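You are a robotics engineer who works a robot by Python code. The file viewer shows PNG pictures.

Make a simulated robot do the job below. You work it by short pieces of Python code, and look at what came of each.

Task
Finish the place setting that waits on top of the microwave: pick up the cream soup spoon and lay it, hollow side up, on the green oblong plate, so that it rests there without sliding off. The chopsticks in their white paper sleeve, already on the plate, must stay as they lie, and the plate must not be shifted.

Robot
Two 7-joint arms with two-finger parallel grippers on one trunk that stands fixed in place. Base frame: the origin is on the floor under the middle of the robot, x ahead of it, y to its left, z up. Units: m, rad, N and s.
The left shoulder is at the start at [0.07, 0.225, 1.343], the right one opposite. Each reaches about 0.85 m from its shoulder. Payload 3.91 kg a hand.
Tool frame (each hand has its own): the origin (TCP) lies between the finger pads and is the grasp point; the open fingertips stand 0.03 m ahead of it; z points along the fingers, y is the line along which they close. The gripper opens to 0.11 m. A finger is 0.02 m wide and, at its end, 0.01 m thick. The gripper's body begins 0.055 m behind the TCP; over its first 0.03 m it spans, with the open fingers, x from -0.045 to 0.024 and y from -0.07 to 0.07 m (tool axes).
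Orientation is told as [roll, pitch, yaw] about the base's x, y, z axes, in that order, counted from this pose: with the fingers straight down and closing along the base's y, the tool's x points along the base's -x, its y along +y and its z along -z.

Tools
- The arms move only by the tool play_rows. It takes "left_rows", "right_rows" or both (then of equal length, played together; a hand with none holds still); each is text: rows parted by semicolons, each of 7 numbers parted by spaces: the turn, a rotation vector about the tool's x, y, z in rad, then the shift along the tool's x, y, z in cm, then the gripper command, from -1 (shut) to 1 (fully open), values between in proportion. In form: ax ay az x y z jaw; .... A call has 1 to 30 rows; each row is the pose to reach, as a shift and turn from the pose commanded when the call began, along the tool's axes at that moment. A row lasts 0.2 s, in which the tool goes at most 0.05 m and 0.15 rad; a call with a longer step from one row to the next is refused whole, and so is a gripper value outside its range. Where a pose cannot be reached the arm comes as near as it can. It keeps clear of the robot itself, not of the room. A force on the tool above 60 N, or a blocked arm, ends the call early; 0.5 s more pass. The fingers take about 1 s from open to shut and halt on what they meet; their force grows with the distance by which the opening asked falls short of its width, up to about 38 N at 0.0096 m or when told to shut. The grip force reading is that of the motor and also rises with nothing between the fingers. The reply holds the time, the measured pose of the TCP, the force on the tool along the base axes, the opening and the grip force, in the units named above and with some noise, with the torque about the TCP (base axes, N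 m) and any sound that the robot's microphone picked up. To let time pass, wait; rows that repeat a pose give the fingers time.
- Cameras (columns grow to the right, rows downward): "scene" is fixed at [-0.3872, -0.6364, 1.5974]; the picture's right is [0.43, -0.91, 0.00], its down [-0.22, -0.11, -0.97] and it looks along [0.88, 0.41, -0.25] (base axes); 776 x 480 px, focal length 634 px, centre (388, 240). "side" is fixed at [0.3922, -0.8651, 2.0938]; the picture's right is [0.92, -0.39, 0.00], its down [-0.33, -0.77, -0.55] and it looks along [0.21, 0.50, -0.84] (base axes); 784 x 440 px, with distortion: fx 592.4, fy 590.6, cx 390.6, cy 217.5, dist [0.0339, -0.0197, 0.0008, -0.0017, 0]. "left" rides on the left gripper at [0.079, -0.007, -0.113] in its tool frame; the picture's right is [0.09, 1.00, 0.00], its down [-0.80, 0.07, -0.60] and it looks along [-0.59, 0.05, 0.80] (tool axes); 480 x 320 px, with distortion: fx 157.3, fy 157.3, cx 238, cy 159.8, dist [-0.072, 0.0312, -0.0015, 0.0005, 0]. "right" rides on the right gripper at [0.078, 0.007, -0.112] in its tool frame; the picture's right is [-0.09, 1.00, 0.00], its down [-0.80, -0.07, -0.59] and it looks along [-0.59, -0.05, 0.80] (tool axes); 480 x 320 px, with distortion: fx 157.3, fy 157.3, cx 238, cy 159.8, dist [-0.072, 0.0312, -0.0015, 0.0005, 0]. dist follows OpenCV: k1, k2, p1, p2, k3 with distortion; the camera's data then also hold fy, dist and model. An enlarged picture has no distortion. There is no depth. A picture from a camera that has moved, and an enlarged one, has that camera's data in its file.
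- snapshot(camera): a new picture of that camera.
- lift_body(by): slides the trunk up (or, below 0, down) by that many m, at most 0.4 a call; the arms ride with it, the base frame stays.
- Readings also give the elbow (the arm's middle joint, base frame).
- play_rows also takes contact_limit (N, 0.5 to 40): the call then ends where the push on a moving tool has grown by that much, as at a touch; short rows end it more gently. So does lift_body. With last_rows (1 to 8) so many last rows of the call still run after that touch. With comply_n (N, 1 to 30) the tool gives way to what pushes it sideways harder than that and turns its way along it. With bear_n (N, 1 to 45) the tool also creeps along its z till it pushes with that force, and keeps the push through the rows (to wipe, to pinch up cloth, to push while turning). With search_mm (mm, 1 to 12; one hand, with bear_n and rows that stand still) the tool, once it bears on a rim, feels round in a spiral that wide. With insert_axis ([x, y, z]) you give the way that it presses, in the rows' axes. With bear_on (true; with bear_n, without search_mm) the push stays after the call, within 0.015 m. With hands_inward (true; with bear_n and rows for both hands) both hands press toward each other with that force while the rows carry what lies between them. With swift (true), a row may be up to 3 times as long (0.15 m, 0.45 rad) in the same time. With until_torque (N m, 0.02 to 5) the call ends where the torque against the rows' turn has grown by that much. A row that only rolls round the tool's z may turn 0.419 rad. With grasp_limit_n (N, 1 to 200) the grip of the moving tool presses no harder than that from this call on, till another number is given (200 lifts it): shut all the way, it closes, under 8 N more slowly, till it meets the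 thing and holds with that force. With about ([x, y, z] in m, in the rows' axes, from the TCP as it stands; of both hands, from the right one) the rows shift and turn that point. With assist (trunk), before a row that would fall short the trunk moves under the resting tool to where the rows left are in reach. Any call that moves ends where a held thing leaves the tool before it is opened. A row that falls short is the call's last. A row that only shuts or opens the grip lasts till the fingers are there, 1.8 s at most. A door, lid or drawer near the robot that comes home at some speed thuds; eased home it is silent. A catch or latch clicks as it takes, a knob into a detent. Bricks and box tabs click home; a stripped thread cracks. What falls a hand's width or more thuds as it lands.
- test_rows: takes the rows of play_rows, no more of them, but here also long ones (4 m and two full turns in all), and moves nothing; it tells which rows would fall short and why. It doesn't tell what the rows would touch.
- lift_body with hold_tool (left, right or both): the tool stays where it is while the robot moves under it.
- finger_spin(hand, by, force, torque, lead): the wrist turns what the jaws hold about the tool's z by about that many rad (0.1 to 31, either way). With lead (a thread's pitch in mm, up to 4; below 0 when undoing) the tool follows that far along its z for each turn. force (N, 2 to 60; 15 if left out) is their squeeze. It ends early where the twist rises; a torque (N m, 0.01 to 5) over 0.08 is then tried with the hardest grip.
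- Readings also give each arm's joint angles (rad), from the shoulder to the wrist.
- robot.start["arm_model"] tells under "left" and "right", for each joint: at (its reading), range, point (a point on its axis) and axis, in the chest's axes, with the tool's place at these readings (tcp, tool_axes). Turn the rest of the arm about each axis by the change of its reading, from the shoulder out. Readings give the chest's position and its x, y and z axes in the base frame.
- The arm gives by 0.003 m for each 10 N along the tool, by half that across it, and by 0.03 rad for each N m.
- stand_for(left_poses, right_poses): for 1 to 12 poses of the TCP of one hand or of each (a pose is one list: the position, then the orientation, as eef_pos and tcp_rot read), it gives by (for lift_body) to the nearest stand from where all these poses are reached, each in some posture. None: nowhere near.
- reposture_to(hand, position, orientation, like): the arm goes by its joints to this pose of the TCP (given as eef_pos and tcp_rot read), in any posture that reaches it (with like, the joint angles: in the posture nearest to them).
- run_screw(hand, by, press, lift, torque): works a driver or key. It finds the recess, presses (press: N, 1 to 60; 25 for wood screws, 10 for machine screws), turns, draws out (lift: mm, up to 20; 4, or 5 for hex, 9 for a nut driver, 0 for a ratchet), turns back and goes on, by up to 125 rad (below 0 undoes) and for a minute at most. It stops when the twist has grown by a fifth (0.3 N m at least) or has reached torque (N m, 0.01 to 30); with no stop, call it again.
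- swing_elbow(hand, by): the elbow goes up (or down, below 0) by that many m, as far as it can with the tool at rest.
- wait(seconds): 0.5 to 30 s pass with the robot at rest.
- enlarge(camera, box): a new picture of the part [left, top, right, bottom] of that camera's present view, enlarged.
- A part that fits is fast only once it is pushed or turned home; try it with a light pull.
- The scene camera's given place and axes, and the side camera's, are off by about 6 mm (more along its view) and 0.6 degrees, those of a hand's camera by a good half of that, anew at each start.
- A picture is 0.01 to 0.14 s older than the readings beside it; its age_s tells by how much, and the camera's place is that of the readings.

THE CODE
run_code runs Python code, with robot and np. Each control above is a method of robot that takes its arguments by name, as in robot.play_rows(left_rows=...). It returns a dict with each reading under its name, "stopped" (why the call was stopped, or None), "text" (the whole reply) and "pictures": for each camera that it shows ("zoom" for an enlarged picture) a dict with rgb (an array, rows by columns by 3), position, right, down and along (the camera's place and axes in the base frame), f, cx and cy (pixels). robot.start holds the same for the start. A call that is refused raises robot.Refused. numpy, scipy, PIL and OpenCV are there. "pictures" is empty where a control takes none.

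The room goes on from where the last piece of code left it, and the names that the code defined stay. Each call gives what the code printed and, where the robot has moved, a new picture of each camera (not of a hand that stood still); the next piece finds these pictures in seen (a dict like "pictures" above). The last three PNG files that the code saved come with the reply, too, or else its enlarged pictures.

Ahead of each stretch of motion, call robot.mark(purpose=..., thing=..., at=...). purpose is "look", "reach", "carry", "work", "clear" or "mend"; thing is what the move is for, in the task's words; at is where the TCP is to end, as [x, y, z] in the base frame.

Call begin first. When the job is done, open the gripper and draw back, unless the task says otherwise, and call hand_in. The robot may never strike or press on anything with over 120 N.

Request:
begin()

```text
The code runs in /workdir/runs/start0.
t: 0.0
left_eef_pos: [0.3434, 0.2937, 1.3717]
left_tcp_rot: [0.0, 0.001, 0.0]
left_force: [-0.1, -0.2, -0.5]
left_torque: [0.0, 0.02, -0.02]
left_grip_width: 0.1099
left_gripper_force: 0.1
left_joint angles: [0.154, 2.557, 0.377, 2.037, -1.428, 1.098, 2.25]
left_elbow: [0.0499, 0.3856, 1.5956]
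right_eef_pos: [0.3481, -0.5022, 1.5015]
right_tcp_rot: [-0.003, 0.002, -0.002]
right_force: [-0.1, -0.8, -0.4]
right_torque: [0.0, 0.04, -0.03]
right_grip_width: 0.11
right_gripper_force: 0.0
right_joint angles: [2.683, -0.049, 2.1, 1.23, -1.279, 2.007, 0.904]
right_elbow: [0.2106, -0.2282, 1.6102]
trunk travel left (down, up): [-0.838, 0.102]
chest position: [0.0047, 0.0012, 1.3439]
chest axes: [[1.0, -0.0002, -0.0028], [0.0002, 1.0, 0.0002], [0.0028, -0.0002, 1.0]]
at 0 s; pictures: scene, right, left, side
```

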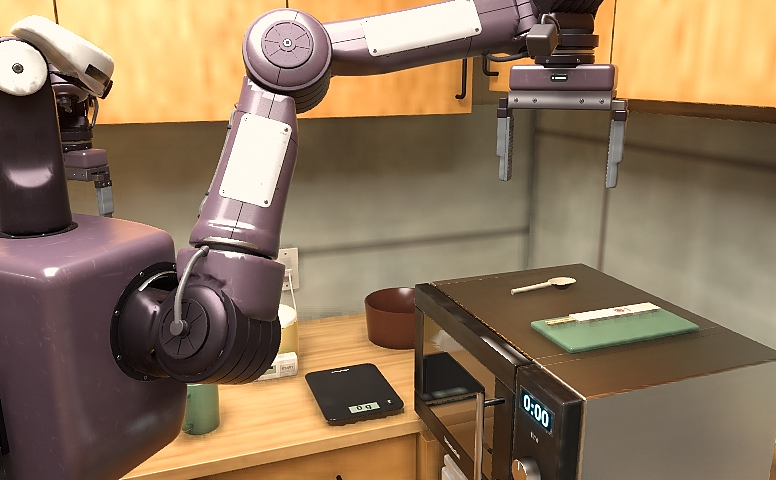

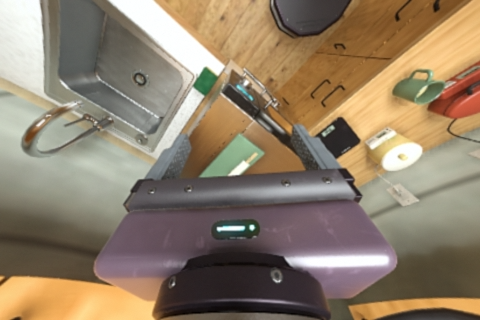

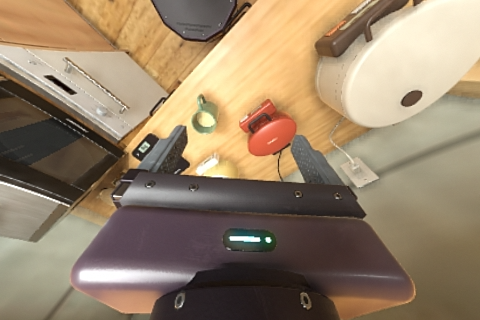

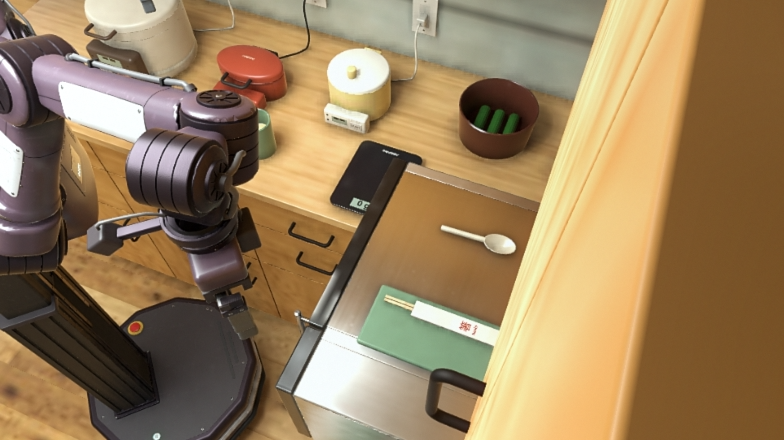

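```python
import numpy as np
from PIL import Image
print(robot.start.keys())
P=robot.start['pictures']
for k,v in P.items():
    print(k,{a:(b if a!='rgb' else b.shape) for a,b in v.items()})
z1=robot.enlarge(camera='scene',box=[490,250,720,380])
z2=robot.enlarge(camera='side',box=[340,200,560,400])
z3=robot.enlarge(camera='side',box=[425,205,535,275])
for z in (z1,z2,z3):
    print({a:(b if a!='rgb' else b.shape) for a,b in z['pictures']['zoom'].items()})
print(robot.start['arm_model'])
```

```text
dict_keys(['stopped', 'text', 't', 'left_eef_pos', 'left_tcp_rot', 'left_force', 'left_torque', 'left_grip_width', 'left_gripper_force', 'left_joint angles', 'left_elbow', 'right_eef_pos', 'right_tcp_rot', 'right_force', 'right_torque', 'right_grip_width', 'right_gripper_force', 'right_joint angles', 'right_elbow', 'trunk travel left (down, up)', 'chest position', 'chest axes', 'pictures', 'arm_model'])
scene {'position': array([-0.3872, -0.6364,  1.5974]), 'right': array([ 0.4254, -0.905 ,  0.    ]), 'down': array([-0.2238, -0.1052, -0.9689]), 'along': array([ 0.8769,  0.4121, -0.2473]), 'f': 634.5, 'cx': 388.0, 'cy': 240.0, 'age_s': 0.038, 'rgb': (480, 776, 3)}
right {'position': array([ 0.2714, -0.4937,  1.6147]), 'right': array([ 8.820e-02,  9.961e-01, -4.000e-04]), 'down': array([ 0.8018, -0.0707,  0.5934]), 'along': array([ 0.591 , -0.0527, -0.8049]), 'f': 157.3, 'cx': 238.0, 'cy': 159.8, 'fy': 157.3, 'dist': array([-0.072 ,  0.0312, -0.0015,  0.0005,  0.    ]), 'model': 'radial', 'age_s': 0.027, 'rgb': (320, 480, 3)}
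left {'position': array([0.2651, 0.2892, 1.4846]), 'right': array([-0.088 ,  0.9962,  0.0011]), 'down': array([0.8016, 0.0701, 0.5939]), 'along': array([ 0.5914,  0.0532, -0.8045]), 'f': 157.3, 'cx': 238.0, 'cy': 159.8, 'fy': 157.3, 'dist': array([-0.072 ,  0.0312, -0.0015,  0.0005,  0.    ]), 'model': 'radial', 'age_s': 0.039, 'rgb': (320, 480, 3)}
side {'position': array([ 0.3922, -0.8651,  2.0938]), 'right': array([ 0.9215, -0.3885,  0.    ]), 'down': array([-0.3257, -0.7726, -0.545 ]), 'along': array([ 0.2117,  0.5022, -0.8384]), 'f': 592.4, 'cx': 390.6, 'cy': 217.5, 'fy': 590.6, 'dist': array([ 0.0339, -0.0197,  0.0008, -0.0017,  0.    ]), 'model': 'radial', 'age_s': 0.036, 'rgb': (440, 784, 3)}
{'position': array([-0.3872, -0.6364,  1.5974]), 'right': array([ 0.4254, -0.905 ,  0.    ]), 'down': array([-0.2238, -0.1052, -0.9689]), 'along': array([ 0.8769,  0.4121, -0.2473]), 'f': 2140.7, 'cx': -344.1, 'cy': -13.0, 'age_s': 0.038, 'rgb': (480, 776, 3)}
{'position': array([ 0.3922, -0.8651,  2.0938]), 'right': array([ 0.9215, -0.3885,  0.    ]), 'down': array([-0.3257, -0.7726, -0.545 ]), 'along': array([ 0.2117,  0.5022, -0.8384]), 'f': 1313.8, 'cx': 260.2, 'cy': 38.8, 'age_s': 0.036, 'rgb': (443, 784, 3)}
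{'position': array([ 0.3922, -0.8651,  2.0938]), 'right': array([ 0.9215, -0.3885,  0.    ]), 'down': array([-0.3257, -0.7726, -0.545 ]), 'along': array([ 0.2117,  0.5022, -0.8384]), 'f': 3746.3, 'cx': -173.0, 'cy': 79.0, 'age_s': 0.036, 'rgb': (443, 784, 3)}
{'left': {'at': [0.15376, 2.55743, 0.37751, 2.0368, -1.42716, 1.09764, 2.24973], 'range': [[-1.15192, 2.96706], [-0.40143, 2.56563], [-2.56563, 2.56563], [0.03491, 2.51327], [-1.46608, 1.46608], [-2.00713, 2.00713], [-3.00197, 3.00197]], 'point': [[0.0663, 0.1552, 0.0003], [0.0663, 0.2252, 0.0003], [0.0546, 0.2749, 0.0745], [0.045, 0.3846, 0.2544], [0.293, 0.2428, 0.2548], [0.3351, 0.2947, 0.2208], [0.3354, 0.2947, 0.1658]], 'axis': [[0.0, -1.0, 0.0002], [0.9878, 0.0, 0.1558], [0.13, -0.5516, -0.8239], [0.444, 0.7754, -0.4491], [-0.2821, -0.3547, -0.8914], [-0.7781, 0.6281, -0.0037], [-0.0046, 0.0001, 1.0]], 'slides': [False, False, False, False, False, False, False], 'tcp': [0.336, 0.2947, 0.0308], 'tool_axes': [[-1.0, 0.0001, -0.0046], [0.0001, 1.0, -0.0001], [0.0046, -0.0001, -1.0]]}, 'right': {'at': [2.68187, -0.04835, 2.09963, 1.22993, -1.27915, 2.00748, 0.9046], 'range': [[-1.15192, 2.96706], [-0.40143, 2.56563], [-2.56563, 2.56563], [0.03491, 2.51327], [-1.46608, 1.46608], [-2.00713, 2.00713], [-3.00197, 3.00197]], 'point': [[0.0663, -0.1548, 0.0004], [0.0663, -0.2248, 0.0004], [0.106, -0.2204, 0.0811], [0.2079, -0.2275, 0.2656], [0.3816, -0.4478, 0.3194], [0.3395, -0.5012, 0.3511], [0.3397, -0.5013, 0.2961]], 'axis': [[0.0, -1.0, 0.0002], [0.8974, -0.0001, -0.4413], [0.4408, 0.0485, 0.8963], [0.764, 0.5038, -0.403], [0.258, 0.334, 0.9066], [0.786, -0.6182, 0.0041], [0.0039, -0.0016, -1.0]], 'slides': [False, False, False, False, False, False, False], 'tcp': [0.3402, -0.5015, 0.1611], 'tool_axes': [[-1.0, 0.0002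, -0.0039], [0.0002, 1.0, -0.0016], [0.0039, -0.0016, -1.0]]}}
at 0 s; pictures: 002_zoom.png, 003_zoom.png, 004_zoom.png
```

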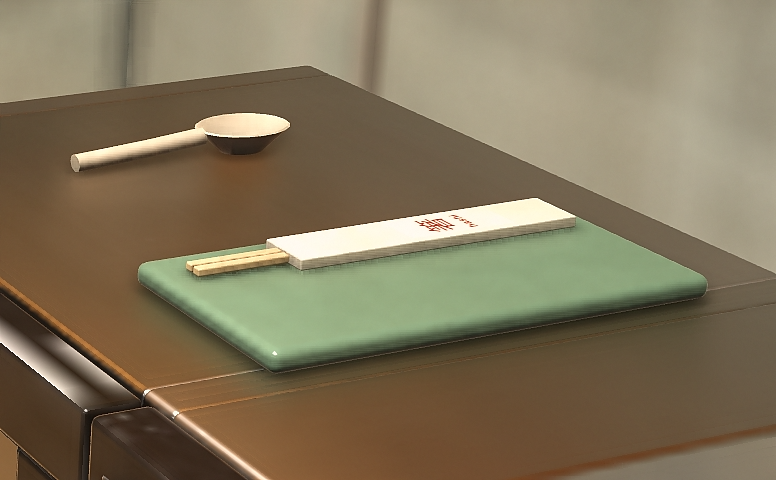

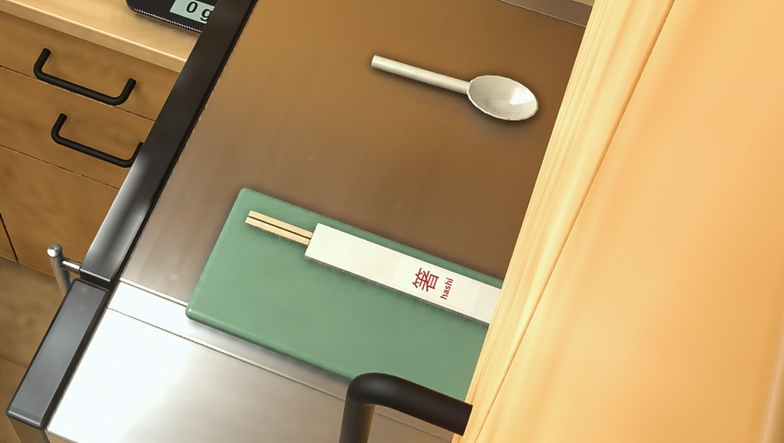

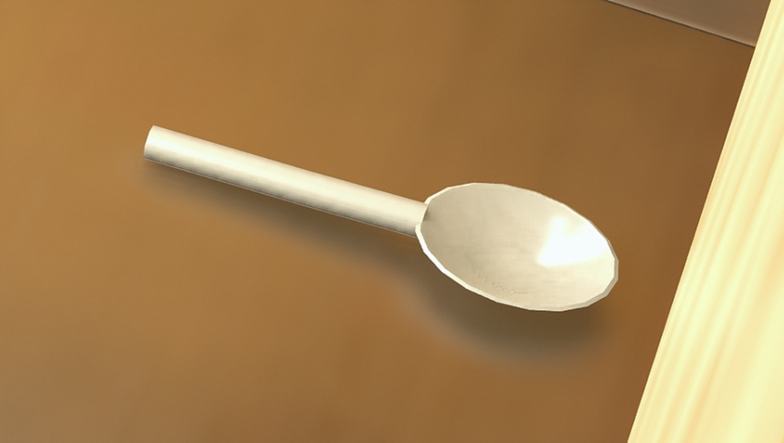

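```python
import cv2
def ray(c,u,v):
    if 'dist' in c:
        K=np.array([[c['f'],0,c['cx']],[0,c.get('fy',c['f']),c['cy']],[0,0,1]])
        x,y=cv2.undistortPointsIter(np.array([[[u,v]]],float),K,np.array(c['dist']),None,None,(3,100,1e-9))[0,0]
    else:
        x=(u-c['cx'])/c['f'];y=(v-c['cy'])/c['f']
    d=np.array(c['right'])*x+np.array(c['down'])*y+np.array(c['along'])
    return np.array(c['position']),d/np.linalg.norm(d)
def tri(*rs):
    A=np.zeros((3,3));b=np.zeros(3)
    for o,d in rs:
        M=np.eye(3)-np.outer(d,d);A+=M;b+=M@o
    p=np.linalg.solve(A,b)
    return p,[np.linalg.norm(np.cross(p-o,d)) for o,d in rs]
def onz(r,z):
    o,d=r;return o+d*(z-o[2])/d[2]
def proj(c,p):
    q=np.array(p)-c['position'];x=q@c['right']/(q@c['along']);y=q@c['down']/(q@c['along'])
    if 'dist' in c:
        k1,k2,p1,p2,k3=c['dist'];r2=x*x+y*y;s=1+k1*r2+k2*r2*r2
        x,y=x*s+2*p1*x*y+p2*(r2+2*x*x),y*s+p1*(r2+2*y*y)+2*p2*x*y
    return np.array([c['cx']+c['f']*x,c['cy']+c.get('fy',c['f'])*y])
np.set_printoptions(precision=4,suppress=True)
A=z1['pictures']['zoom'];B=z2['pictures']['zoom'];C=z3['pictures']['zoom']
for n,a,c,b in [('hend',(76,162),C,(149,142)),('tip',(290,123),C,(618,266)),('join',(200,131),C,(422,219)),
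 ('plate near',(272,356),B,(189,312)),('plate left',(142,266),B,(245,191)),('ch1',(189,264),B,(249,214)),('ch2',(197,270),B,(247,221)),('sl1',(268,239),B,(318,223)),('sl2',(302,260),B,(307,252)),('mwseam',(147,392),B,(120,281))]:
    print(n,*tri(ray(A,*a),ray(c,*b)))
z4=robot.enlarge(camera='scene',box=[500,260,600,310])
z5=robot.enlarge(camera='right',box=[180,90,310,190])
z6=robot.enlarge(camera='scene',box=[440,0,776,210])
```

```text
hend [ 0.6868 -0.3864  1.2215] [np.float64(0.008408832953866845), np.float64(0.008408832953867127)]
tip [ 0.7823 -0.4786  1.23  ] [np.float64(0.0051519600077250365), np.float64(0.005151960007725244)]
join [ 0.7414 -0.441   1.2301] [np.float64(0.009069935953071593), np.float64(0.009069935953071229)]
plate near [ 0.4789 -0.5237  1.2208] [np.float64(0.008239405943097364), np.float64(0.008239405943097574)]
plate left [ 0.5504 -0.4527  1.223 ] [np.float64(0.008556667914381116), np.float64(0.008556667914381168)]
ch1 [ 0.5448 -0.4747  1.2301] [np.float64(0.008092302833810813), np.float64(0.008092302833811077)]
ch2 [ 0.5415 -0.4789  1.2291] [np.float64(0.007993954349314318), np.float64(0.007993954349314403)]
sl1 [ 0.5875 -0.5021  1.2322] [np.float64(0.0075532240743347795), np.float64(0.0075532240743348454)]
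sl2 [ 0.5713 -0.5197  1.2308] [np.float64(0.006962701669966213), np.float64(0.0069627016699660566)]
mwseam [ 0.4425 -0.4793  1.211 ] [np.float64(0.007843924046753653), np.float64(0.00784392404675362)]
at 0 s; pictures: 005_zoom.png, 006_zoom.png, 007_zoom.png
```

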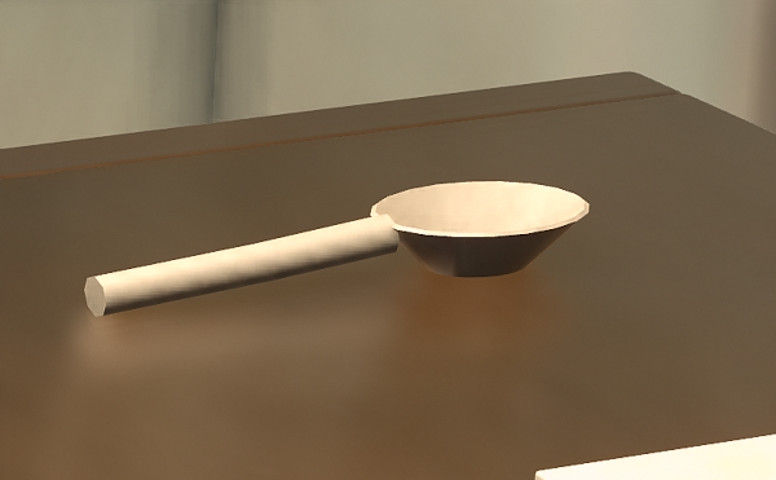

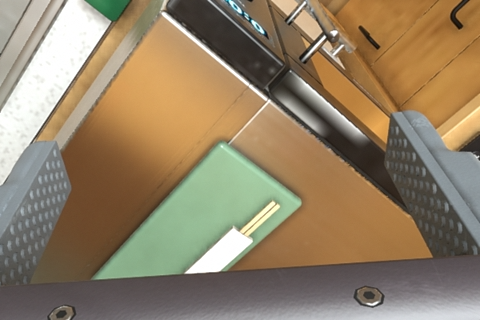

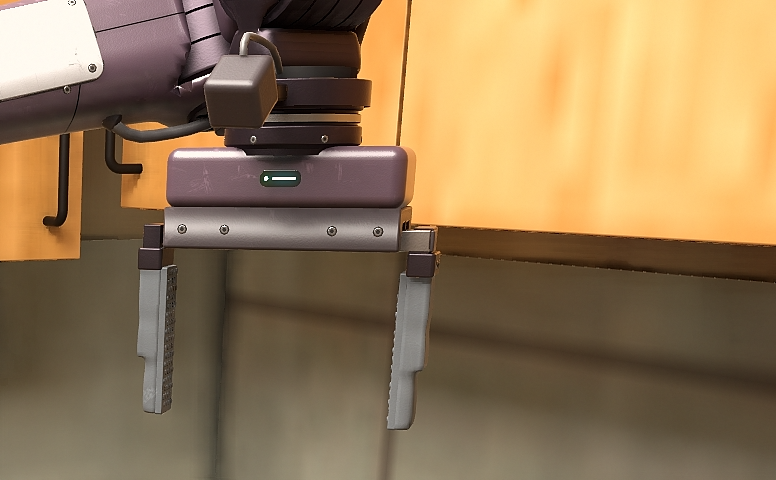

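```python
from scipy.spatial.transform import Rotation as Rot
D=z5['pictures']['zoom']
for n,a,b,d in [('plate near',(272,356),(189,312),(222,143)),('plate left',(142,266),(245,191),(301,202)),('ch1',(189,264),(249,214),(278,206)),('ch2',(197,270),(247,221),(274,202)),('sl1',(268,239),(318,223),(253,241)),('sl2',(302,260),(307,252),(233,228)),('mwseam',(147,392),(120,281),(269,101))]:
    print(n,tri(ray(A,*a),ray(D,*d)),tri(ray(B,*b),ray(D,*d)))
# cabinet edge
def plane(c,p,q):
    o,d1=ray(c,*p);_,d2=ray(c,*q);n=np.cross(d1,d2);return n/np.linalg.norm(n),o
n,o=plane(P['side'],(607,0),(466,438))
for p in [(632,100),(775,108),(492,90)]:
    oo,d=ray(P['scene'],*p);q=oo+d*((o-oo)@n)/(d@n);print('cab',q,(q[0]-q[1])*.7071)
R0=np.diag([-1.,1,-1])
def Rtool(rpy): return Rot.from_euler('xyz',rpy).as_matrix()@R0
def rpy(R): return Rot.from_matrix(R@R0).as_euler('xyz')
for t in [0,10,15,20,25,30,35,40]:
    r=[0,-np.radians(t),-np.pi/4];R=Rtool(r)
    tip=np.array([0.72,-0.42,1.22]);p=tip-0.025*R[:,2]
    print(t,R[:,2],robot.stand_for(right_poses=[list(p)+r])['text'])
```

```text
plate near (array([ 0.4715, -0.5122,  1.226 ]), [np.float64(0.004919822179143471), np.float64(0.004919822179143332)]) (array([ 0.4867, -0.5131,  1.1832]), [np.float64(0.006453917650157293), np.float64(0.006453917650157232)])
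plate left (array([ 0.5355, -0.4432,  1.232 ]), [np.float64(0.004646896892139987), np.float64(0.004646896892139862)]) (array([ 0.5607, -0.438 ,  1.1859]), [np.float64(0.0072516109606602435), np.float64(0.007251610960660134)])
ch1 (array([ 0.5352, -0.4647,  1.2365]), [np.float64(0.004272712707757255), np.float64(0.004272712707757233)]) (array([ 0.554 , -0.4631,  1.1994]), [np.float64(0.007392604139989234), np.float64(0.0073926041399891935)])
ch2 (array([ 0.5309, -0.4687,  1.2358]), [np.float64(0.004733731542292429), np.float64(0.004733731542292406)]) (array([ 0.551 , -0.4666,  1.1962]), [np.float64(0.007249260496322589), np.float64(0.007249260496322561)])
sl1 (array([ 0.5731, -0.4913,  1.2393]), [np.float64(0.005875654027498459), np.float64(0.005875654027498571)]) (array([ 0.5986, -0.4899,  1.198 ]), [np.float64(0.00680783595285092), np.float64(0.006807835952850867)])
sl2 (array([ 0.557 , -0.5094,  1.2375]), [np.float64(0.00566779915477858), np.float64(0.005667799154778415)]) (array([ 0.5812, -0.5089,  1.1967]), [np.float64(0.005475886974000653), np.float64(0.0054758869740007135)])
mwseam (array([ 0.4409, -0.4684,  1.2145]), [np.float64(0.003942357519233663), np.float64(0.003942357519233793)]) (array([ 0.4495, -0.4673,  1.1776]), [np.float64(0.007704594590248905), np.float64(0.007704594590248864)])
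cab [ 0.7302 -0.5469  1.563 ] 0.9030276616548624
cab [ 0.5486 -0.7297  1.5612] 0.9039100497416835
cab [ 1.0546 -0.2201  1.5711] 0.901310783073105
0 [ 0.  0. -1.] by: None
10 [ 0.1228 -0.1228 -0.9848] by: None
15 [ 0.183  -0.183  -0.9659] by: None
20 [ 0.2418 -0.2418 -0.9397] by: 0.0
25 [ 0.2988 -0.2988 -0.9063] by: 0.0
30 [ 0.3536 -0.3536 -0.866 ] by: 0.0
35 [ 0.4056 -0.4056 -0.8192] by: 0.0
40 [ 0.4545 -0.4545 -0.766 ] by: 0.0
at 0 s; pictures: scene, side
```

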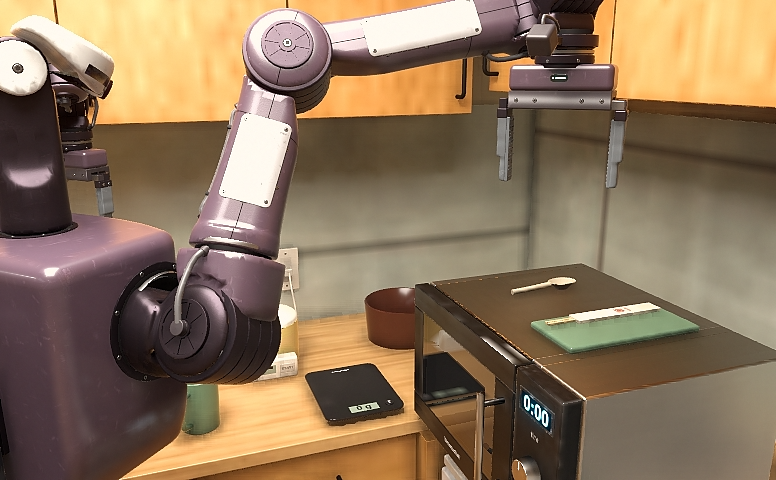

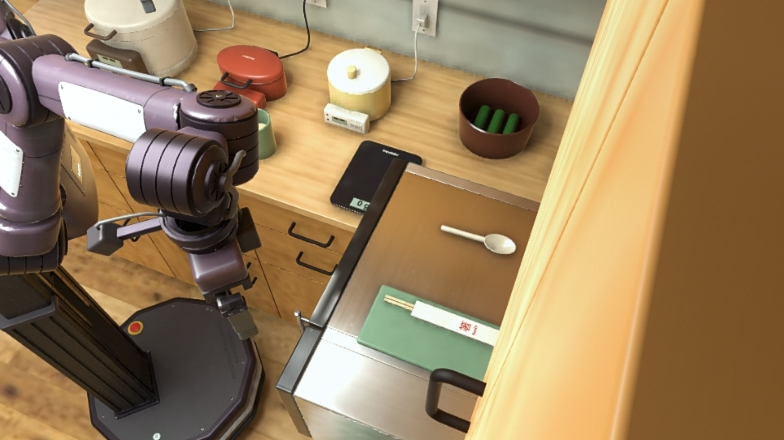

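```python
z7=robot.enlarge(camera='side',box=[170,250,310,350])
z8=robot.enlarge(camera='scene',box=[485,100,640,196])
z9=robot.enlarge(camera='side',box=[345,275,505,385])
for z in (z7,z8):
    c=z['pictures']['zoom']
    R=Rtool(robot.start['right_tcp_rot']);p=np.array(robot.start['right_eef_pos'])
    for sy in(1,-1):
        for sx in (1,-1):
            for yy in (0.055,0.065):
                print(sx,sy*yy,proj(c,p+R@np.array([sx*0.01,sy*yy,0.03])))
```

```text
1 0.055 [282.2968 -19.3444]
1 0.065 [273.69   -48.1252]
-1 0.055 [353.6394 -43.4745]
-1 0.065 [344.5887 -71.9207]
1 -0.055 [385.6058 326.1155]
1 -0.065 [395.8605 360.4069]
-1 -0.055 [462.2184 297.7875]
-1 -0.065 [472.9905 331.644 ]
1 0.055 [100.4559 444.1166]
1 0.065 [ 58.9403 441.1827]
-1 0.055 [122.549  431.5595]
-1 0.065 [ 81.8631 428.7606]
1 -0.055 [589.6038 478.6848]
1 -0.065 [637.2531 482.0522]
-1 -0.055 [601.1435 464.484 ]
-1 -0.065 [647.6881 467.686 ]
at 0 s; pictures: 017_zoom.png, 018_zoom.png, 019_zoom.png
```

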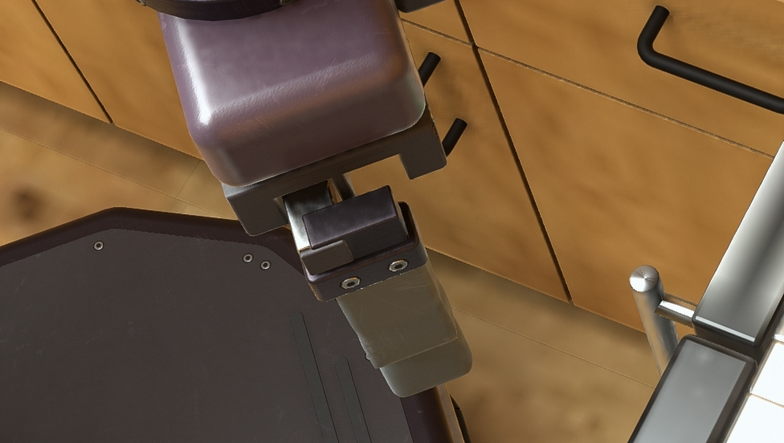

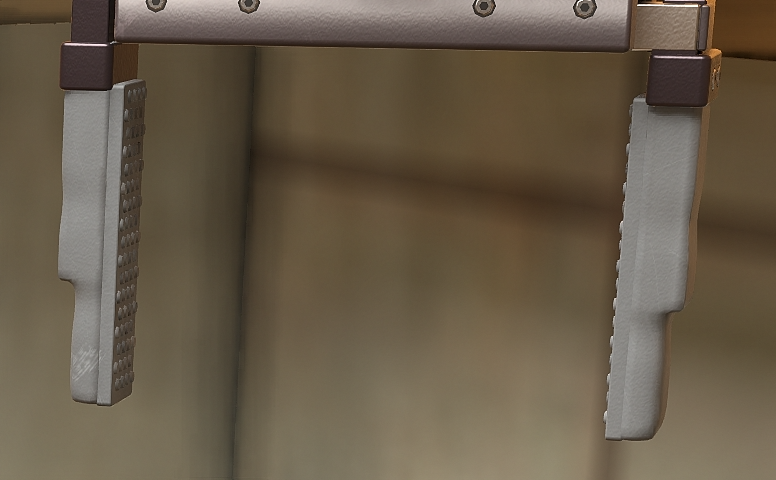

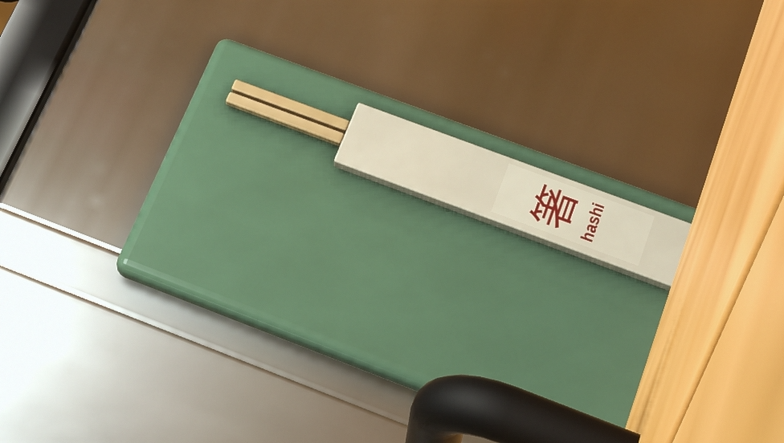

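```python
from scipy.optimize import least_squares
Z7=z7['pictures']['zoom'];Z8=z8['pictures']['zoom'];Z9=z9['pictures']['zoom'];Z4=z4['pictures']['zoom']
def corr(c,x):
    c=dict(c);M=np.array([c['right'],c['down'],c['along']]).T
    c['position']=np.array(c['position'])+M@x[:3]
    M=M@Rot.from_rotvec(x[3:6]).as_matrix()
    c['right'],c['down'],c['along']=M.T
    return c
Rs=Rtool(robot.start['right_tcp_rot']);ps=np.array(robot.start['right_eef_pos'])
known=[(0,Z8,(111,405),ps+Rs@[.01,.055,.03]),(0,Z8,(131,394),ps+Rs@[-.01,.055,.03]),(0,Z8,(606,439),ps+Rs@[.01,-.055,.03]),
       (1,Z7,(393,402),ps+Rs@[.01,-.065,.03]),(1,Z7,(474,372),ps+Rs@[-.01,-.065,.03])]
obs={'hend':[(0,Z4,(95,296)),(1,C,(149,142))],
'join':[(0,Z4,(385,233)),(1,C,(421,219))],
'bowlc':[(0,Z4,(481,208)),(1,C,(517,247))],
'pnear':[(0,A,(272,356)),(1,Z9,(121,264)),(2,D,(222,143))],
'pleft':[(0,A,(142,266)),(1,Z9,(224,42)),(2,D,(301,202))],
'ch1':[(0,A,(189,263)),(1,Z9,(234,84)),(2,D,(278,206))],
'ch2':[(0,A,(196,268)),(1,Z9,(229,96)),(2,D,(274,202))],
'sl1':[(0,A,(268,239)),(1,Z9,(358,103)),(2,D,(253,241))],
'sl2':[(0,A,(302,260)),(1,Z9,(334,160)),(2,D,(233,228))],
'seam':[(0,A,(147,392)),(1,B,(120,281)),(2,D,(269,101))]}
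def bundle():
    names=list(obs)
    x0=np.concatenate([np.zeros(18)]+[tri(*[ray(c,*uv) for _,c,uv in obs[n]])[0] for n in names])
    def res(x):
        r=[]
        for i,s in enumerate([1,1,.55]):
            r+=list(x[6*i:6*i+3]/(np.array([.004,.004,.007])*s))+list(x[6*i+3:6*i+6]/(.007*s))
        def e(i,c,uv,p):
            dist=np.linalg.norm(p-c['position'])
            return list((proj(corr(c,x[6*i:6*i+6]),p)-uv)/c['f']*dist/.001)
        for i,c,uv,p in known:r+=e(i,c,uv,p)
        for k,n in enumerate(names):
            for i,c,uv in obs[n]:r+=e(i,c,uv,x[18+3*k:21+3*k])
        return np.array(r)
    s=least_squares(res,x0);cov=np.linalg.inv(s.jac.T@s.jac);sd=np.sqrt(np.diag(cov))
    print('cost',s.cost,'\n',s.x[:18].reshape(3,6))
    pts={n:s.x[18+3*k:21+3*k] for k,n in enumerate(names)}
    for k,n in enumerate(names):print(n,pts[n],sd[18+3*k:21+3*k])
    return s.x[:18].reshape(3,6),pts
X,pts=bundle()
zp=(pts['pnear'][2]+pts['pleft'][2])/2
print('pright',onz(ray(corr(A,X[0]),704,280),zp))
print('sleeve far',onz(ray(corr(A,X[0]),576,216),pts['sl2'][2]),onz(ray(corr(A,X[0]),536,198),pts['sl2'][2]))
for n,uv,z in [('tip',(618,270),pts['bowlc'][2]),('bw1',(527,190),pts['bowlc'][2]),('bw2',(503,304),pts['bowlc'][2]),('h1',(154,126),pts['hend'][2]),('h2',(145,157),pts['hend'][2])]:
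    print(n,onz(ray(corr(C,X[1]),*uv),z))
for dz in [0.01,0.012,0.014,0.016,0.018]:
    print(dz,proj(corr(Z4,X[0]),pts['bowlc']-[0,0,dz]))
```

```text
cost 10.976796036378065 
 [[ 0.0002  0.0008  0.0012 -0.0103 -0.0036  0.0035]
 [-0.0003 -0.0013  0.0078  0.0112 -0.0025  0.0004]
 [-0.003   0.0021 -0.0035 -0.0038 -0.0043  0.0002]]
hend [ 0.6942 -0.3728  1.2072] [0.0039 0.0023 0.0031]
join [ 0.7497 -0.4282  1.2136] [0.0044 0.0022 0.0033]
bowlc [ 0.7683 -0.4473  1.2167] [0.0045 0.0022 0.0033]
pnear [ 0.4819 -0.513   1.2101] [0.002  0.0013 0.0024]
pleft [ 0.5546 -0.4404  1.2111] [0.0026 0.0016 0.0026]
ch1 [ 0.5504 -0.4633  1.2187] [0.0025 0.0015 0.0025]
ch2 [ 0.5463 -0.4672  1.2182] [0.0025 0.0015 0.0025]
sl1 [ 0.5924 -0.4907  1.2197] [0.0028 0.0015 0.0026]
sl2 [ 0.5736 -0.5097  1.2195] [0.0026 0.0014 0.0026]
seam [ 0.4474 -0.4683  1.2001] [0.0019 0.0014 0.0024]
pright [ 0.6486 -0.6784  1.2106]
sleeve far [ 0.6867 -0.6212  1.2195] [ 0.7052 -0.602   1.2195]
tip [ 0.7899 -0.4645  1.2167]
bw1 [ 0.7796 -0.4325  1.2167]
bw2 [ 0.7562 -0.4618  1.2167]
h1 [ 0.6978 -0.3686  1.2072]
h2 [ 0.691  -0.3769  1.2072]
0.01 [478.7073 247.6929]
0.012 [478.1586 255.5548]
0.014 [477.6104 263.41  ]
0.016 [477.0627 271.2583]
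0.018 [476.5155 279.0999]
at 0 s; pictures: none, as the robot has not moved
```

```python
U=np.array([1,-1,0])/2**.5;V=np.array([1,1,0])/2**.5;Zv=np.array([0,0,1.])
def uvz(p): return np.array([p@U,p@V,p[2]])
def xyz(u,v,z): return u*U+v*V+z*Zv
def rows(p0,Ra,poses):
    out=[]
    for p,R,j in poses:
        rv=Rot.from_matrix(Ra.T@R).as_rotvec();s=Ra.T@(p-p0)*100
        out.append(' '.join('%.4f'%a for a in [*rv,*s,j]))
    return '; '.join(out)
def slerp(Ra,Rb,s): return Ra@Rot.from_rotvec(Rot.from_matrix(Ra.T@Rb).as_rotvec()*s).as_matrix()
def ease(s): return s*s*(3-2*s)
def bez(cp,s):
    cp=[np.array(c) for c in cp]
    while len(cp)>1: cp=[a*(1-s)+b*s for a,b in zip(cp,cp[1:])]
    return cp[0]
def jaw(w): return 2*w/0.11-1
for n in pts: print(n,uvz(pts[n]))
for t in [22,25,28,32]:
    Rg=Rtool([0,-np.radians(t),-np.pi/4])
    tipc=xyz(0.811,0.2273,1.200+0.002+0.01*np.sin(np.radians(t)))
    pg=tipc-0.03*Rg[:,2]
    pre=pg-0.05*Rg[:,2]
    N=18
    path=[(bez([ps,ps+[.12,.06,-.02],pre-0.08*Rg[:,2],pre],ease(k/N)),slerp(Rs,Rg,ease(k/N)),1+(jaw(.04)-1)*ease(k/N)) for k in range(1,N+1)]
    extra=[(pg,Rg,jaw(.04)),(pg+[0,0,.05],Rg,-1),(pg+[0,0,.06]-.1*V,Rg,-1),(pg+[0,0,.012]-.215*V,Rg,-1)]
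    print(t,pg,robot.test_rows(right_rows=rows(ps,Rs,path+extra))['text'])
```

```text
hend [0.7545 0.2272 1.2072]
join [0.8329 0.2274 1.2136]
bowlc [0.8596 0.227  1.2167]
pnear [ 0.7035 -0.022   1.2101]
pleft [0.7036 0.0807 1.2111]
ch1 [0.7168 0.0616 1.2187]
ch2 [0.7167 0.056  1.2182]
sl1 [0.7659 0.0719 1.2197]
sl2 [0.766  0.0452 1.2195]
seam [ 0.6475 -0.0147  1.2001]
22 [ 0.7262 -0.4048  1.2336] right hand would fall short: row 6, 7, 8, 9, 10, 11, 12, 13, 14, 15, 16, 17, 18, 19, 20, 21, 22 (row 6: joint 3, 5 at its end (1 is at the shoulder); short by 0.032 m and 0.052 rad; another posture of the arm reaches the last pose; with assist the robot looks for a place from which the rows are in reach)
25 [ 0.7252 -0.4038  1.2334] right hand would fall short: row 6, 7, 8, 9, 10, 11, 12, 13, 14, 15, 16, 17, 18, 19, 20, 21, 22 (row 6: joint 3, 5 at its end (1 is at the shoulder); short by 0.037 m and 0.07 rad; another posture of the arm reaches the last pose; with assist the robot looks for a place from which the rows are in reach)
28 [ 0.7242 -0.4028  1.2332] right hand would fall short: row 5, 6, 7, 8, 9, 10, 11, 12, 13, 14, 15, 16, 17, 18, 19, 20, 21, 22 (row 5: joint 3, 5 at its end (1 is at the shoulder); short by 0.011 m and 0.017 rad; another posture of the arm reaches the last pose; with assist the robot looks for a place from which the rows are in reach)
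32 [ 0.7229 -0.4015  1.2327] right hand would fall short: row 5, 6, 7, 8, 9, 10, 11, 12, 13, 14, 15, 16, 17, 18, 19, 20, 21, 22 (row 5: joint 3, 5 at its end (1 is at the shoulder); short by 0.019 m and 0.035 rad; another posture of the arm reaches the last pose; with assist the robot looks for a place from which the rows are in reach)
at 0 s; pictures: scene, side
```

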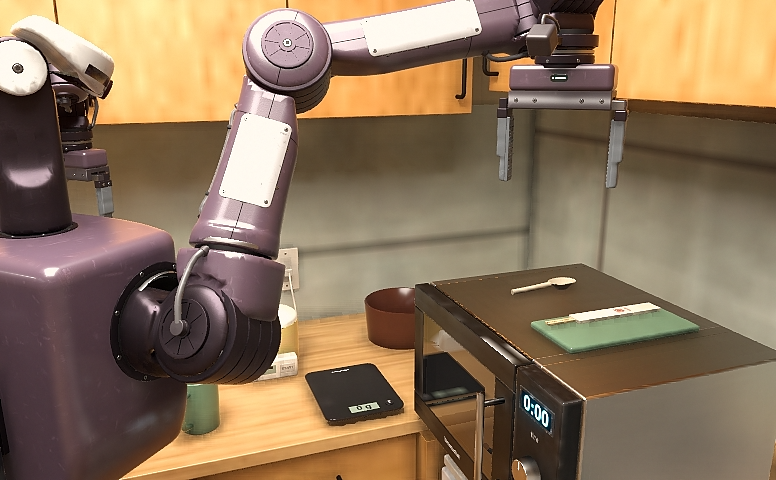

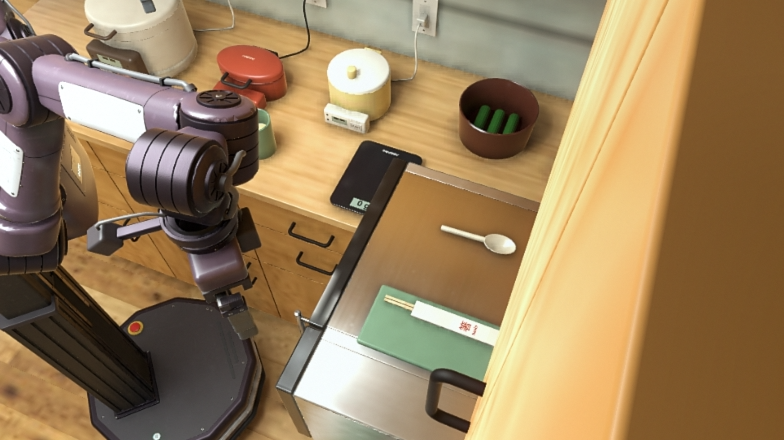

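```python
AM=robot.start['arm_model']['right']
chp=np.array(robot.start['chest position']);chR=np.array(robot.start['chest axes']).T
lo,hi=np.array(AM['range']).T
def fk(q,dz=0):
    R=np.eye(3);t=np.zeros(3);pp=[]
    for i in range(7):
        p=np.array(AM['point'][i]);pp.append(R@p+t)
        Ri=Rot.from_rotvec(np.array(AM['axis'][i])*(q[i]-AM['at'][i])).as_matrix()
        t=t+R@(p-Ri@p);R=R@Ri
    W=lambda p:chp+[0,0,dz]+chR@p
    return W(R@np.array(AM['tcp'])+t),chR@R@np.array(AM['tool_axes']).T,[W(p) for p in pp]
q0=np.array(robot.start['right_joint angles'])
print(fk(q0)[0],rpy(fk(q0)[1]),fk(q0)[2][3])
def ik(p,R,qs,dz=0,w=1e-3):
    def f(q):
        a,b,_=fk(q,dz);return np.concatenate([(a-p)*3,Rot.from_matrix(b.T@R).as_rotvec(),w*(q-qs)])
    s=least_squares(f,np.clip(qs,lo+1e-4,hi-1e-4),bounds=(lo,hi),max_nfev=60)
    return s.x,np.linalg.norm(s.fun[:6])
rng=np.random.default_rng(0)
for t in [25,32]:
    Rg=Rtool([0,-np.radians(t),-np.pi/4])
    tipc=xyz(0.811,0.2273,1.200+0.002+0.01*np.sin(np.radians(t)));pg=tipc-0.03*Rg[:,2]
    for name,p in [('grasp',pg),('place',pg+[0,0,.012]-.215*V)]:
        sol=[]
        for k in range(40):
            q,e=ik(p,Rg,rng.uniform(lo,hi))
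            if e<2e-3 and all(np.abs(q-s).max()>.25 for s in sol):sol.append(q)
        print(t,name)
        for q in sorted(sol,key=lambda q:q[2]):print('  ',q.round(2),'elbow',fk(q)[2][3].round(3),'margin %.2f'%np.minimum(q-lo,hi-q).min())
```

```text
[ 0.3452 -0.5002  1.5043] [-0.0021 -0.0018  0.0009] [ 0.213  -0.2262  1.609 ]
25 grasp
   [ 1.86  0.18 -2.57  0.28 -1.25  0.64  2.56] elbow [ 0.361 -0.268  1.412] margin 0.00
   [ 1.68  0.35 -0.68  0.18 -1.26 -1.11  1.82] elbow [ 0.354 -0.315  1.39 ] margin 0.14
   [ 1.54  0.38 -0.38  0.36 -1.2  -1.37  1.73] elbow [ 0.353 -0.328  1.355] margin 0.26
   [ 1.24  0.26 -0.27  0.78  0.64 -1.69  0.06] elbow [ 0.352 -0.297  1.268] margin 0.32
   [ 1.36  0.18 -0.26  0.57  1.03 -1.58 -0.32] elbow [ 0.364 -0.273  1.3  ] margin 0.42
   [ 1.2   0.31 -0.07  0.86 -0.38 -1.71  0.91] elbow [ 0.345 -0.314  1.26 ] margin 0.30
   [ 1.27  0.33 -0.04  0.76 -0.71 -1.68  1.21] elbow [ 0.348 -0.319  1.278] margin 0.33
   [ 1.68  0.08  0.29  0.06  1.26 -0.97 -0.62] elbow [ 0.366 -0.254  1.395] margin 0.03
   [ 1.78  0.26  2.2   0.03  1.25  0.87 -1.32] elbow [ 0.353 -0.316  1.392] margin 0.00
   [ 2.09  0.    2.56  0.85  0.42  0.88 -2.19] elbow [ 0.339 -0.235  1.479] margin 0.00
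25 place
   [ 2.34  0.98 -2.35  1.17 -1.34  0.08  2.44] elbow [ 0.209 -0.465  1.458] margin 0.13
   [ 2.14  1.05 -1.99  1.12 -1.47 -0.1   2.36] elbow [ 0.215 -0.474  1.427] margin 0.00
   [ 0.89  0.68 -0.1   1.31  0.91 -2.   -0.4 ] elbow [ 0.265 -0.411  1.212] margin 0.01
   [-0.53  2.57 -0.07  1.36 -0.68  0.54  2.91] elbow [ 0.215 -0.388  1.55 ] margin 0.00
   [ 0.83  0.6   0.09  1.38  0.52 -1.94 -0.12] elbow [ 0.266 -0.395  1.192] margin 0.06
   [-0.58  2.38  0.23  1.28 -1.    0.39  2.68] elbow [ 0.208 -0.428  1.517] margin 0.19
   [ 0.82  0.5   0.29  1.42  0.01 -1.92  0.24] elbow [ 0.275 -0.373  1.181] margin 0.09
   [ 0.88  0.43  0.45  1.39 -0.46 -1.94  0.56] elbow [ 0.289 -0.357  1.186] margin 0.07
   [ 0.96  0.38  0.57  1.32 -0.85 -1.99  0.84] elbow [ 0.306 -0.345  1.2  ] margin 0.02
   [ 1.88 -0.05  1.54  1.18  1.32  0.1  -1.98] elbow [ 0.357 -0.23   1.435] margin 0.15
   [ 2.12 -0.03  1.91  1.28  1.    0.39 -2.2 ] elbow [ 0.331 -0.234  1.494] margin 0.37
32 grasp
   [ 1.87  0.42 -1.91  0.58 -1.35 -0.12  2.49] elbow [ 0.342 -0.329  1.421] margin 0.12
   [ 1.79  0.44 -1.6   0.52 -1.4  -0.37  2.37] elbow [ 0.344 -0.333  1.405] margin 0.07
   [ 1.45  0.43 -0.47  0.59 -1.33 -1.32  1.94] elbow [ 0.347 -0.342  1.328] margin 0.13
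   [ 1.16  0.28 -0.34  0.91  0.8  -1.64 -0.03] elbow [ 0.344 -0.301  1.246] margin 0.37
   [ 1.12  0.31 -0.3   0.99  0.53 -1.66  0.21] elbow [ 0.338 -0.311  1.236] margin 0.35
   [ 1.29  0.15 -0.24  0.67  1.24 -1.47 -0.5 ] elbow [ 0.362 -0.265  1.281] margin 0.22
   [ 1.09  0.33 -0.24  1.04  0.22 -1.67  0.47] elbow [ 0.333 -0.317  1.229] margin 0.34
   [ 1.25  0.37 -0.14  0.82 -1.01 -1.6   1.54] elbow [ 0.343 -0.331  1.273] margin 0.41
   [ 1.11  0.35 -0.12  1.   -0.45 -1.66  1.03] elbow [ 0.334 -0.323  1.237] margin 0.34
   [ 1.59 -0.1   0.87  0.52  1.4  -0.38 -1.06] elbow [ 0.371 -0.21   1.361] margin 0.07
   [ 1.74 -0.17  1.45  0.66  1.25  0.13 -1.33] elbow [ 0.366 -0.194  1.396] margin 0.21
   [ 1.82 -0.19  1.7   0.75  1.12  0.33 -1.48] elbow [ 0.361 -0.187  1.416] margin 0.21
   [ 2.1  -0.14  2.4   1.    0.48  0.68 -2.09] elbow [ 0.337 -0.194  1.481] margin 0.17
32 place
   [ 2.37  1.08 -2.32  1.34 -1.3  -0.11  2.51] elbow [ 0.188 -0.481  1.446] margin 0.16
   [ 2.02  1.16 -1.77  1.28 -1.47 -0.32  2.41] elbow [ 0.197 -0.491  1.4  ] margin 0.00
   [ 0.88  0.77 -0.28  1.34  1.3  -2.01 -0.64] elbow [ 0.253 -0.428  1.22 ] margin 0.00
   [ 0.79  0.68 -0.08  1.43  0.97 -1.91 -0.41] elbow [ 0.252 -0.411  1.194] margin 0.09
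   [-0.47  2.46  0.03  1.46 -0.8   0.29  2.85] elbow [ 0.194 -0.413  1.542] margin 0.11
   [ 0.74  0.61  0.08  1.49  0.63 -1.86 -0.17] elbow [ 0.251 -0.396  1.176] margin 0.14
   [ 0.73  0.49  0.31  1.53 -0.   -1.84  0.26] elbow [ 0.259 -0.371  1.162] margin 0.17
   [ 0.84  0.39  0.53  1.47 -0.76 -1.88  0.79] elbow [ 0.285 -0.347  1.174] margin 0.13
   [-0.63  2.15  0.55  1.37 -1.19  0.02  2.58] elbow [ 0.186 -0.469  1.475] margin 0.28
   [ 0.99  0.32  0.69  1.34 -1.29 -2.    1.15] elbow [ 0.314 -0.331  1.202] margin 0.01
   [ 1.89 -0.16  1.59  1.38  1.16  0.05 -2.08] elbow [ 0.355 -0.195  1.437] margin 0.24
   [ 2.14 -0.12  1.95  1.45  0.85  0.27 -2.29] elbow [ 0.327 -0.205  1.501] margin 0.28
   [ 2.39  0.01  2.3   1.51  0.43  0.42 -2.58] elbow [ 0.285 -0.242  1.554] margin 0.26
at 0 s; pictures: none, as the robot has not moved
```

```python
def best(p,R,qs,dz=0):
    def f(q):
        a,b,_=fk(q,dz);m=np.minimum(q-lo,hi-q)
        return np.concatenate([(a-p)*30,10*Rot.from_matrix(b.T@R).as_rotvec(),.01/(m+.05)])
    s=least_squares(f,np.clip(qs,lo+1e-3,hi-1e-3),bounds=(lo,hi));return s.x,np.linalg.norm(s.fun[:6])/10
for t in [26,28,30]:
    Rg=Rtool([0,-np.radians(t),-np.pi/4])
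    tipc=xyz(0.811,0.2273,1.200+0.002+0.01*np.sin(np.radians(t)));pg=tipc-0.03*Rg[:,2]
    pre=pg-0.08*Rg[:,2]
    for name,p in [('pre',pre),('grasp',pg),('lift',pg+[0,0,.04]),('mid',pg+[0,0,.05]-.1*V),('place',pg+[0,0,.012]-.215*V),('away',pg+[0,0,.012]-.215*V-.12*Rg[:,2])]:
        q,e=best(p,Rg,np.array([2.1,-.1,2.3,1,.5,.7,-2.1]))
        print(t,name,q.round(2),'%.4f'%e,'margin %.2f'%np.minimum(q-lo,hi-q).min(),fk(q)[2][3].round(3))
        if name=='pre':qpre=q
    if t==28:
        for s in np.linspace(0,1,11):
            p,R,pp=fk(q0+(qpre-q0)*s)
            print('   %.1f'%s,'tcp',uvz(p).round(3),'z',R[:,2].round(2),'wrist',uvz(pp[5]).round(3),'j5',uvz(pp[4]).round(3),'cam',uvz(p+R@[.078,0,-.112]).round(3),rpy(R).round(2))
# corrected cabinet edge
n,o=plane(corr(P['side'],X[1]),(607,0),(466,438))
for p in [(632,100),(775,108),(492,90)]:
    oo,d=ray(corr(P['scene'],X[0]),*p);q=oo+d*((o-oo)@n)/(d@n);print('cab',uvz(q))
```

```text
26 pre [ 2.12 -0.12  2.15  0.8   1.04  0.76 -1.69] 0.0000 margin 0.28 [ 0.333 -0.204  1.49 ]
26 grasp [ 1.94 -0.02  2.12  0.63  1.    0.69 -1.65] 0.0000 margin 0.38 [ 0.355 -0.234  1.441]
26 lift [ 2.    0.03  2.21  0.55  1.01  0.82 -1.66] 0.0001 margin 0.36 [ 0.348 -0.25   1.457]
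26 mid [ 2.15 -0.07  2.08  1.04  0.94  0.62 -1.98] 0.0000 margin 0.33 [ 0.327 -0.22   1.501]
26 place [ 2.18 -0.03  2.    1.33  0.89  0.42 -2.28] 0.0000 margin 0.38 [ 0.322 -0.234  1.508]
26 away [ 2.47 -0.13  2.03  1.46  0.88  0.66 -2.35] 0.0000 margin 0.27 [ 0.264 -0.201  1.574]
28 pre [ 2.13 -0.19  2.12  0.9   0.99  0.71 -1.74] 0.0001 margin 0.21 [ 0.329 -0.184  1.493]
28 grasp [ 1.94 -0.09  2.06  0.72  0.98  0.61 -1.66] 0.0000 margin 0.32 [ 0.355 -0.215  1.443]
28 lift [ 2.   -0.03  2.12  0.64  1.    0.73 -1.66] 0.0000 margin 0.37 [ 0.348 -0.23   1.46 ]
28 mid [ 2.16 -0.11  2.08  1.1   0.89  0.58 -2.02] 0.0000 margin 0.29 [ 0.325 -0.208  1.503]
28 place [ 2.18 -0.05  2.    1.38  0.85  0.38 -2.3 ] 0.0000 margin 0.35 [ 0.322 -0.225  1.51 ]
28 away [ 2.51 -0.16  2.07  1.53  0.79  0.63 -2.41] 0.0001 margin 0.24 [ 0.255 -0.192  1.58 ]
   0.0 tcp [ 0.598 -0.11   1.504] z [ 0. -0. -1.] wrist [ 0.597 -0.11   1.694] j5 [ 0.589 -0.042  1.663] cam [ 0.542 -0.165  1.616] [-0. -0.  0.]
   0.1 tcp [ 0.614 -0.119  1.504] z [-0.17 -0.11 -0.98] wrist [ 0.623 -0.081  1.69 ] j5 [ 0.597 -0.02   1.655] cam [ 0.598 -0.17   1.629] [-0.01  0.2   0.5 ]
   0.2 tcp [ 0.642 -0.121  1.505] z [-0.29 -0.25 -0.92] wrist [ 0.647 -0.048  1.681] j5 [0.605 0.003 1.646] cam [ 0.663 -0.149  1.637] [0.12 0.37 1.03]
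   0.3 tcp [ 0.677 -0.112  1.506] z [-0.34 -0.41 -0.85] wrist [ 0.668 -0.013  1.667] j5 [0.611 0.026 1.636] cam [ 0.725 -0.101  1.633] [0.37 0.43 1.63]
   0.4 tcp [ 0.717 -0.091  1.502] z [-0.31 -0.55 -0.77] wrist [0.685 0.026 1.648] j5 [0.618 0.049 1.624] cam [ 0.771 -0.033  1.613] [0.62 0.32 2.21]
   0.5 tcp [ 0.756 -0.055  1.49 ] z [-0.22 -0.67 -0.71] wrist [0.696 0.064 1.626] j5 [0.623 0.071 1.61 ] cam [0.793 0.043 1.578] [0.77 0.1  2.72]
   0.6 tcp [ 0.788 -0.007  1.469] z [-0.09 -0.73 -0.68] wrist [0.702 0.103 1.599] j5 [0.628 0.094 1.594] cam [0.789 0.115 1.532] [ 0.8  -0.18 -3.09]
   0.7 tcp [0.808 0.051 1.438] z [ 0.06 -0.72 -0.69] wrist [0.702 0.139 1.569] j5 [0.632 0.116 1.577] cam [0.762 0.172 1.482] [ 0.7  -0.44 -2.59]
   0.8 tcp [0.811 0.113 1.398] z [ 0.2  -0.65 -0.73] wrist [0.697 0.173 1.537] j5 [0.634 0.138 1.559] cam [0.721 0.208 1.435] [ 0.47 -0.6  -2.  ]
   0.9 tcp [0.795 0.173 1.351] z [ 0.3  -0.51 -0.8 ] wrist [0.686 0.202 1.504] j5 [0.636 0.159 1.539] cam [0.677 0.225 1.397] [ 0.19 -0.61 -1.36]
   1.0 tcp [0.759 0.227 1.304] z [ 0.33 -0.33 -0.88] wrist [0.67  0.227 1.472] j5 [0.636 0.179 1.518] cam [0.638 0.227 1.366] [-0.   -0.49 -0.79]
30 pre [ 2.19 -0.24  2.22  1.03  0.82  0.71 -1.87] 0.0002 margin 0.16 [ 0.319 -0.168  1.505]
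30 grasp [ 1.94 -0.14  2.02  0.8   0.95  0.56 -1.68] 0.0001 margin 0.26 [ 0.354 -0.199  1.443]
30 lift [ 2.   -0.1   2.06  0.72  0.99  0.65 -1.67] 0.0000 margin 0.30 [ 0.348 -0.212  1.461]
30 mid [ 2.18 -0.14  2.11  1.17  0.82  0.55 -2.07] 0.0000 margin 0.26 [ 0.322 -0.198  1.508]
30 place [ 2.19 -0.08  2.02  1.43  0.8   0.35 -2.33] 0.0000 margin 0.32 [ 0.32  -0.218  1.513]
30 away [ 2.56 -0.19  2.13  1.6   0.69  0.6  -2.48] 0.0001 margin 0.22 [ 0.244 -0.185  1.587]
cab [0.8972 0.1275 1.5498]
cab [ 0.8983 -0.1293  1.5501]
cab [0.8953 0.5873 1.554 ]
at 0 s; pictures: none, as the robot has not moved
```

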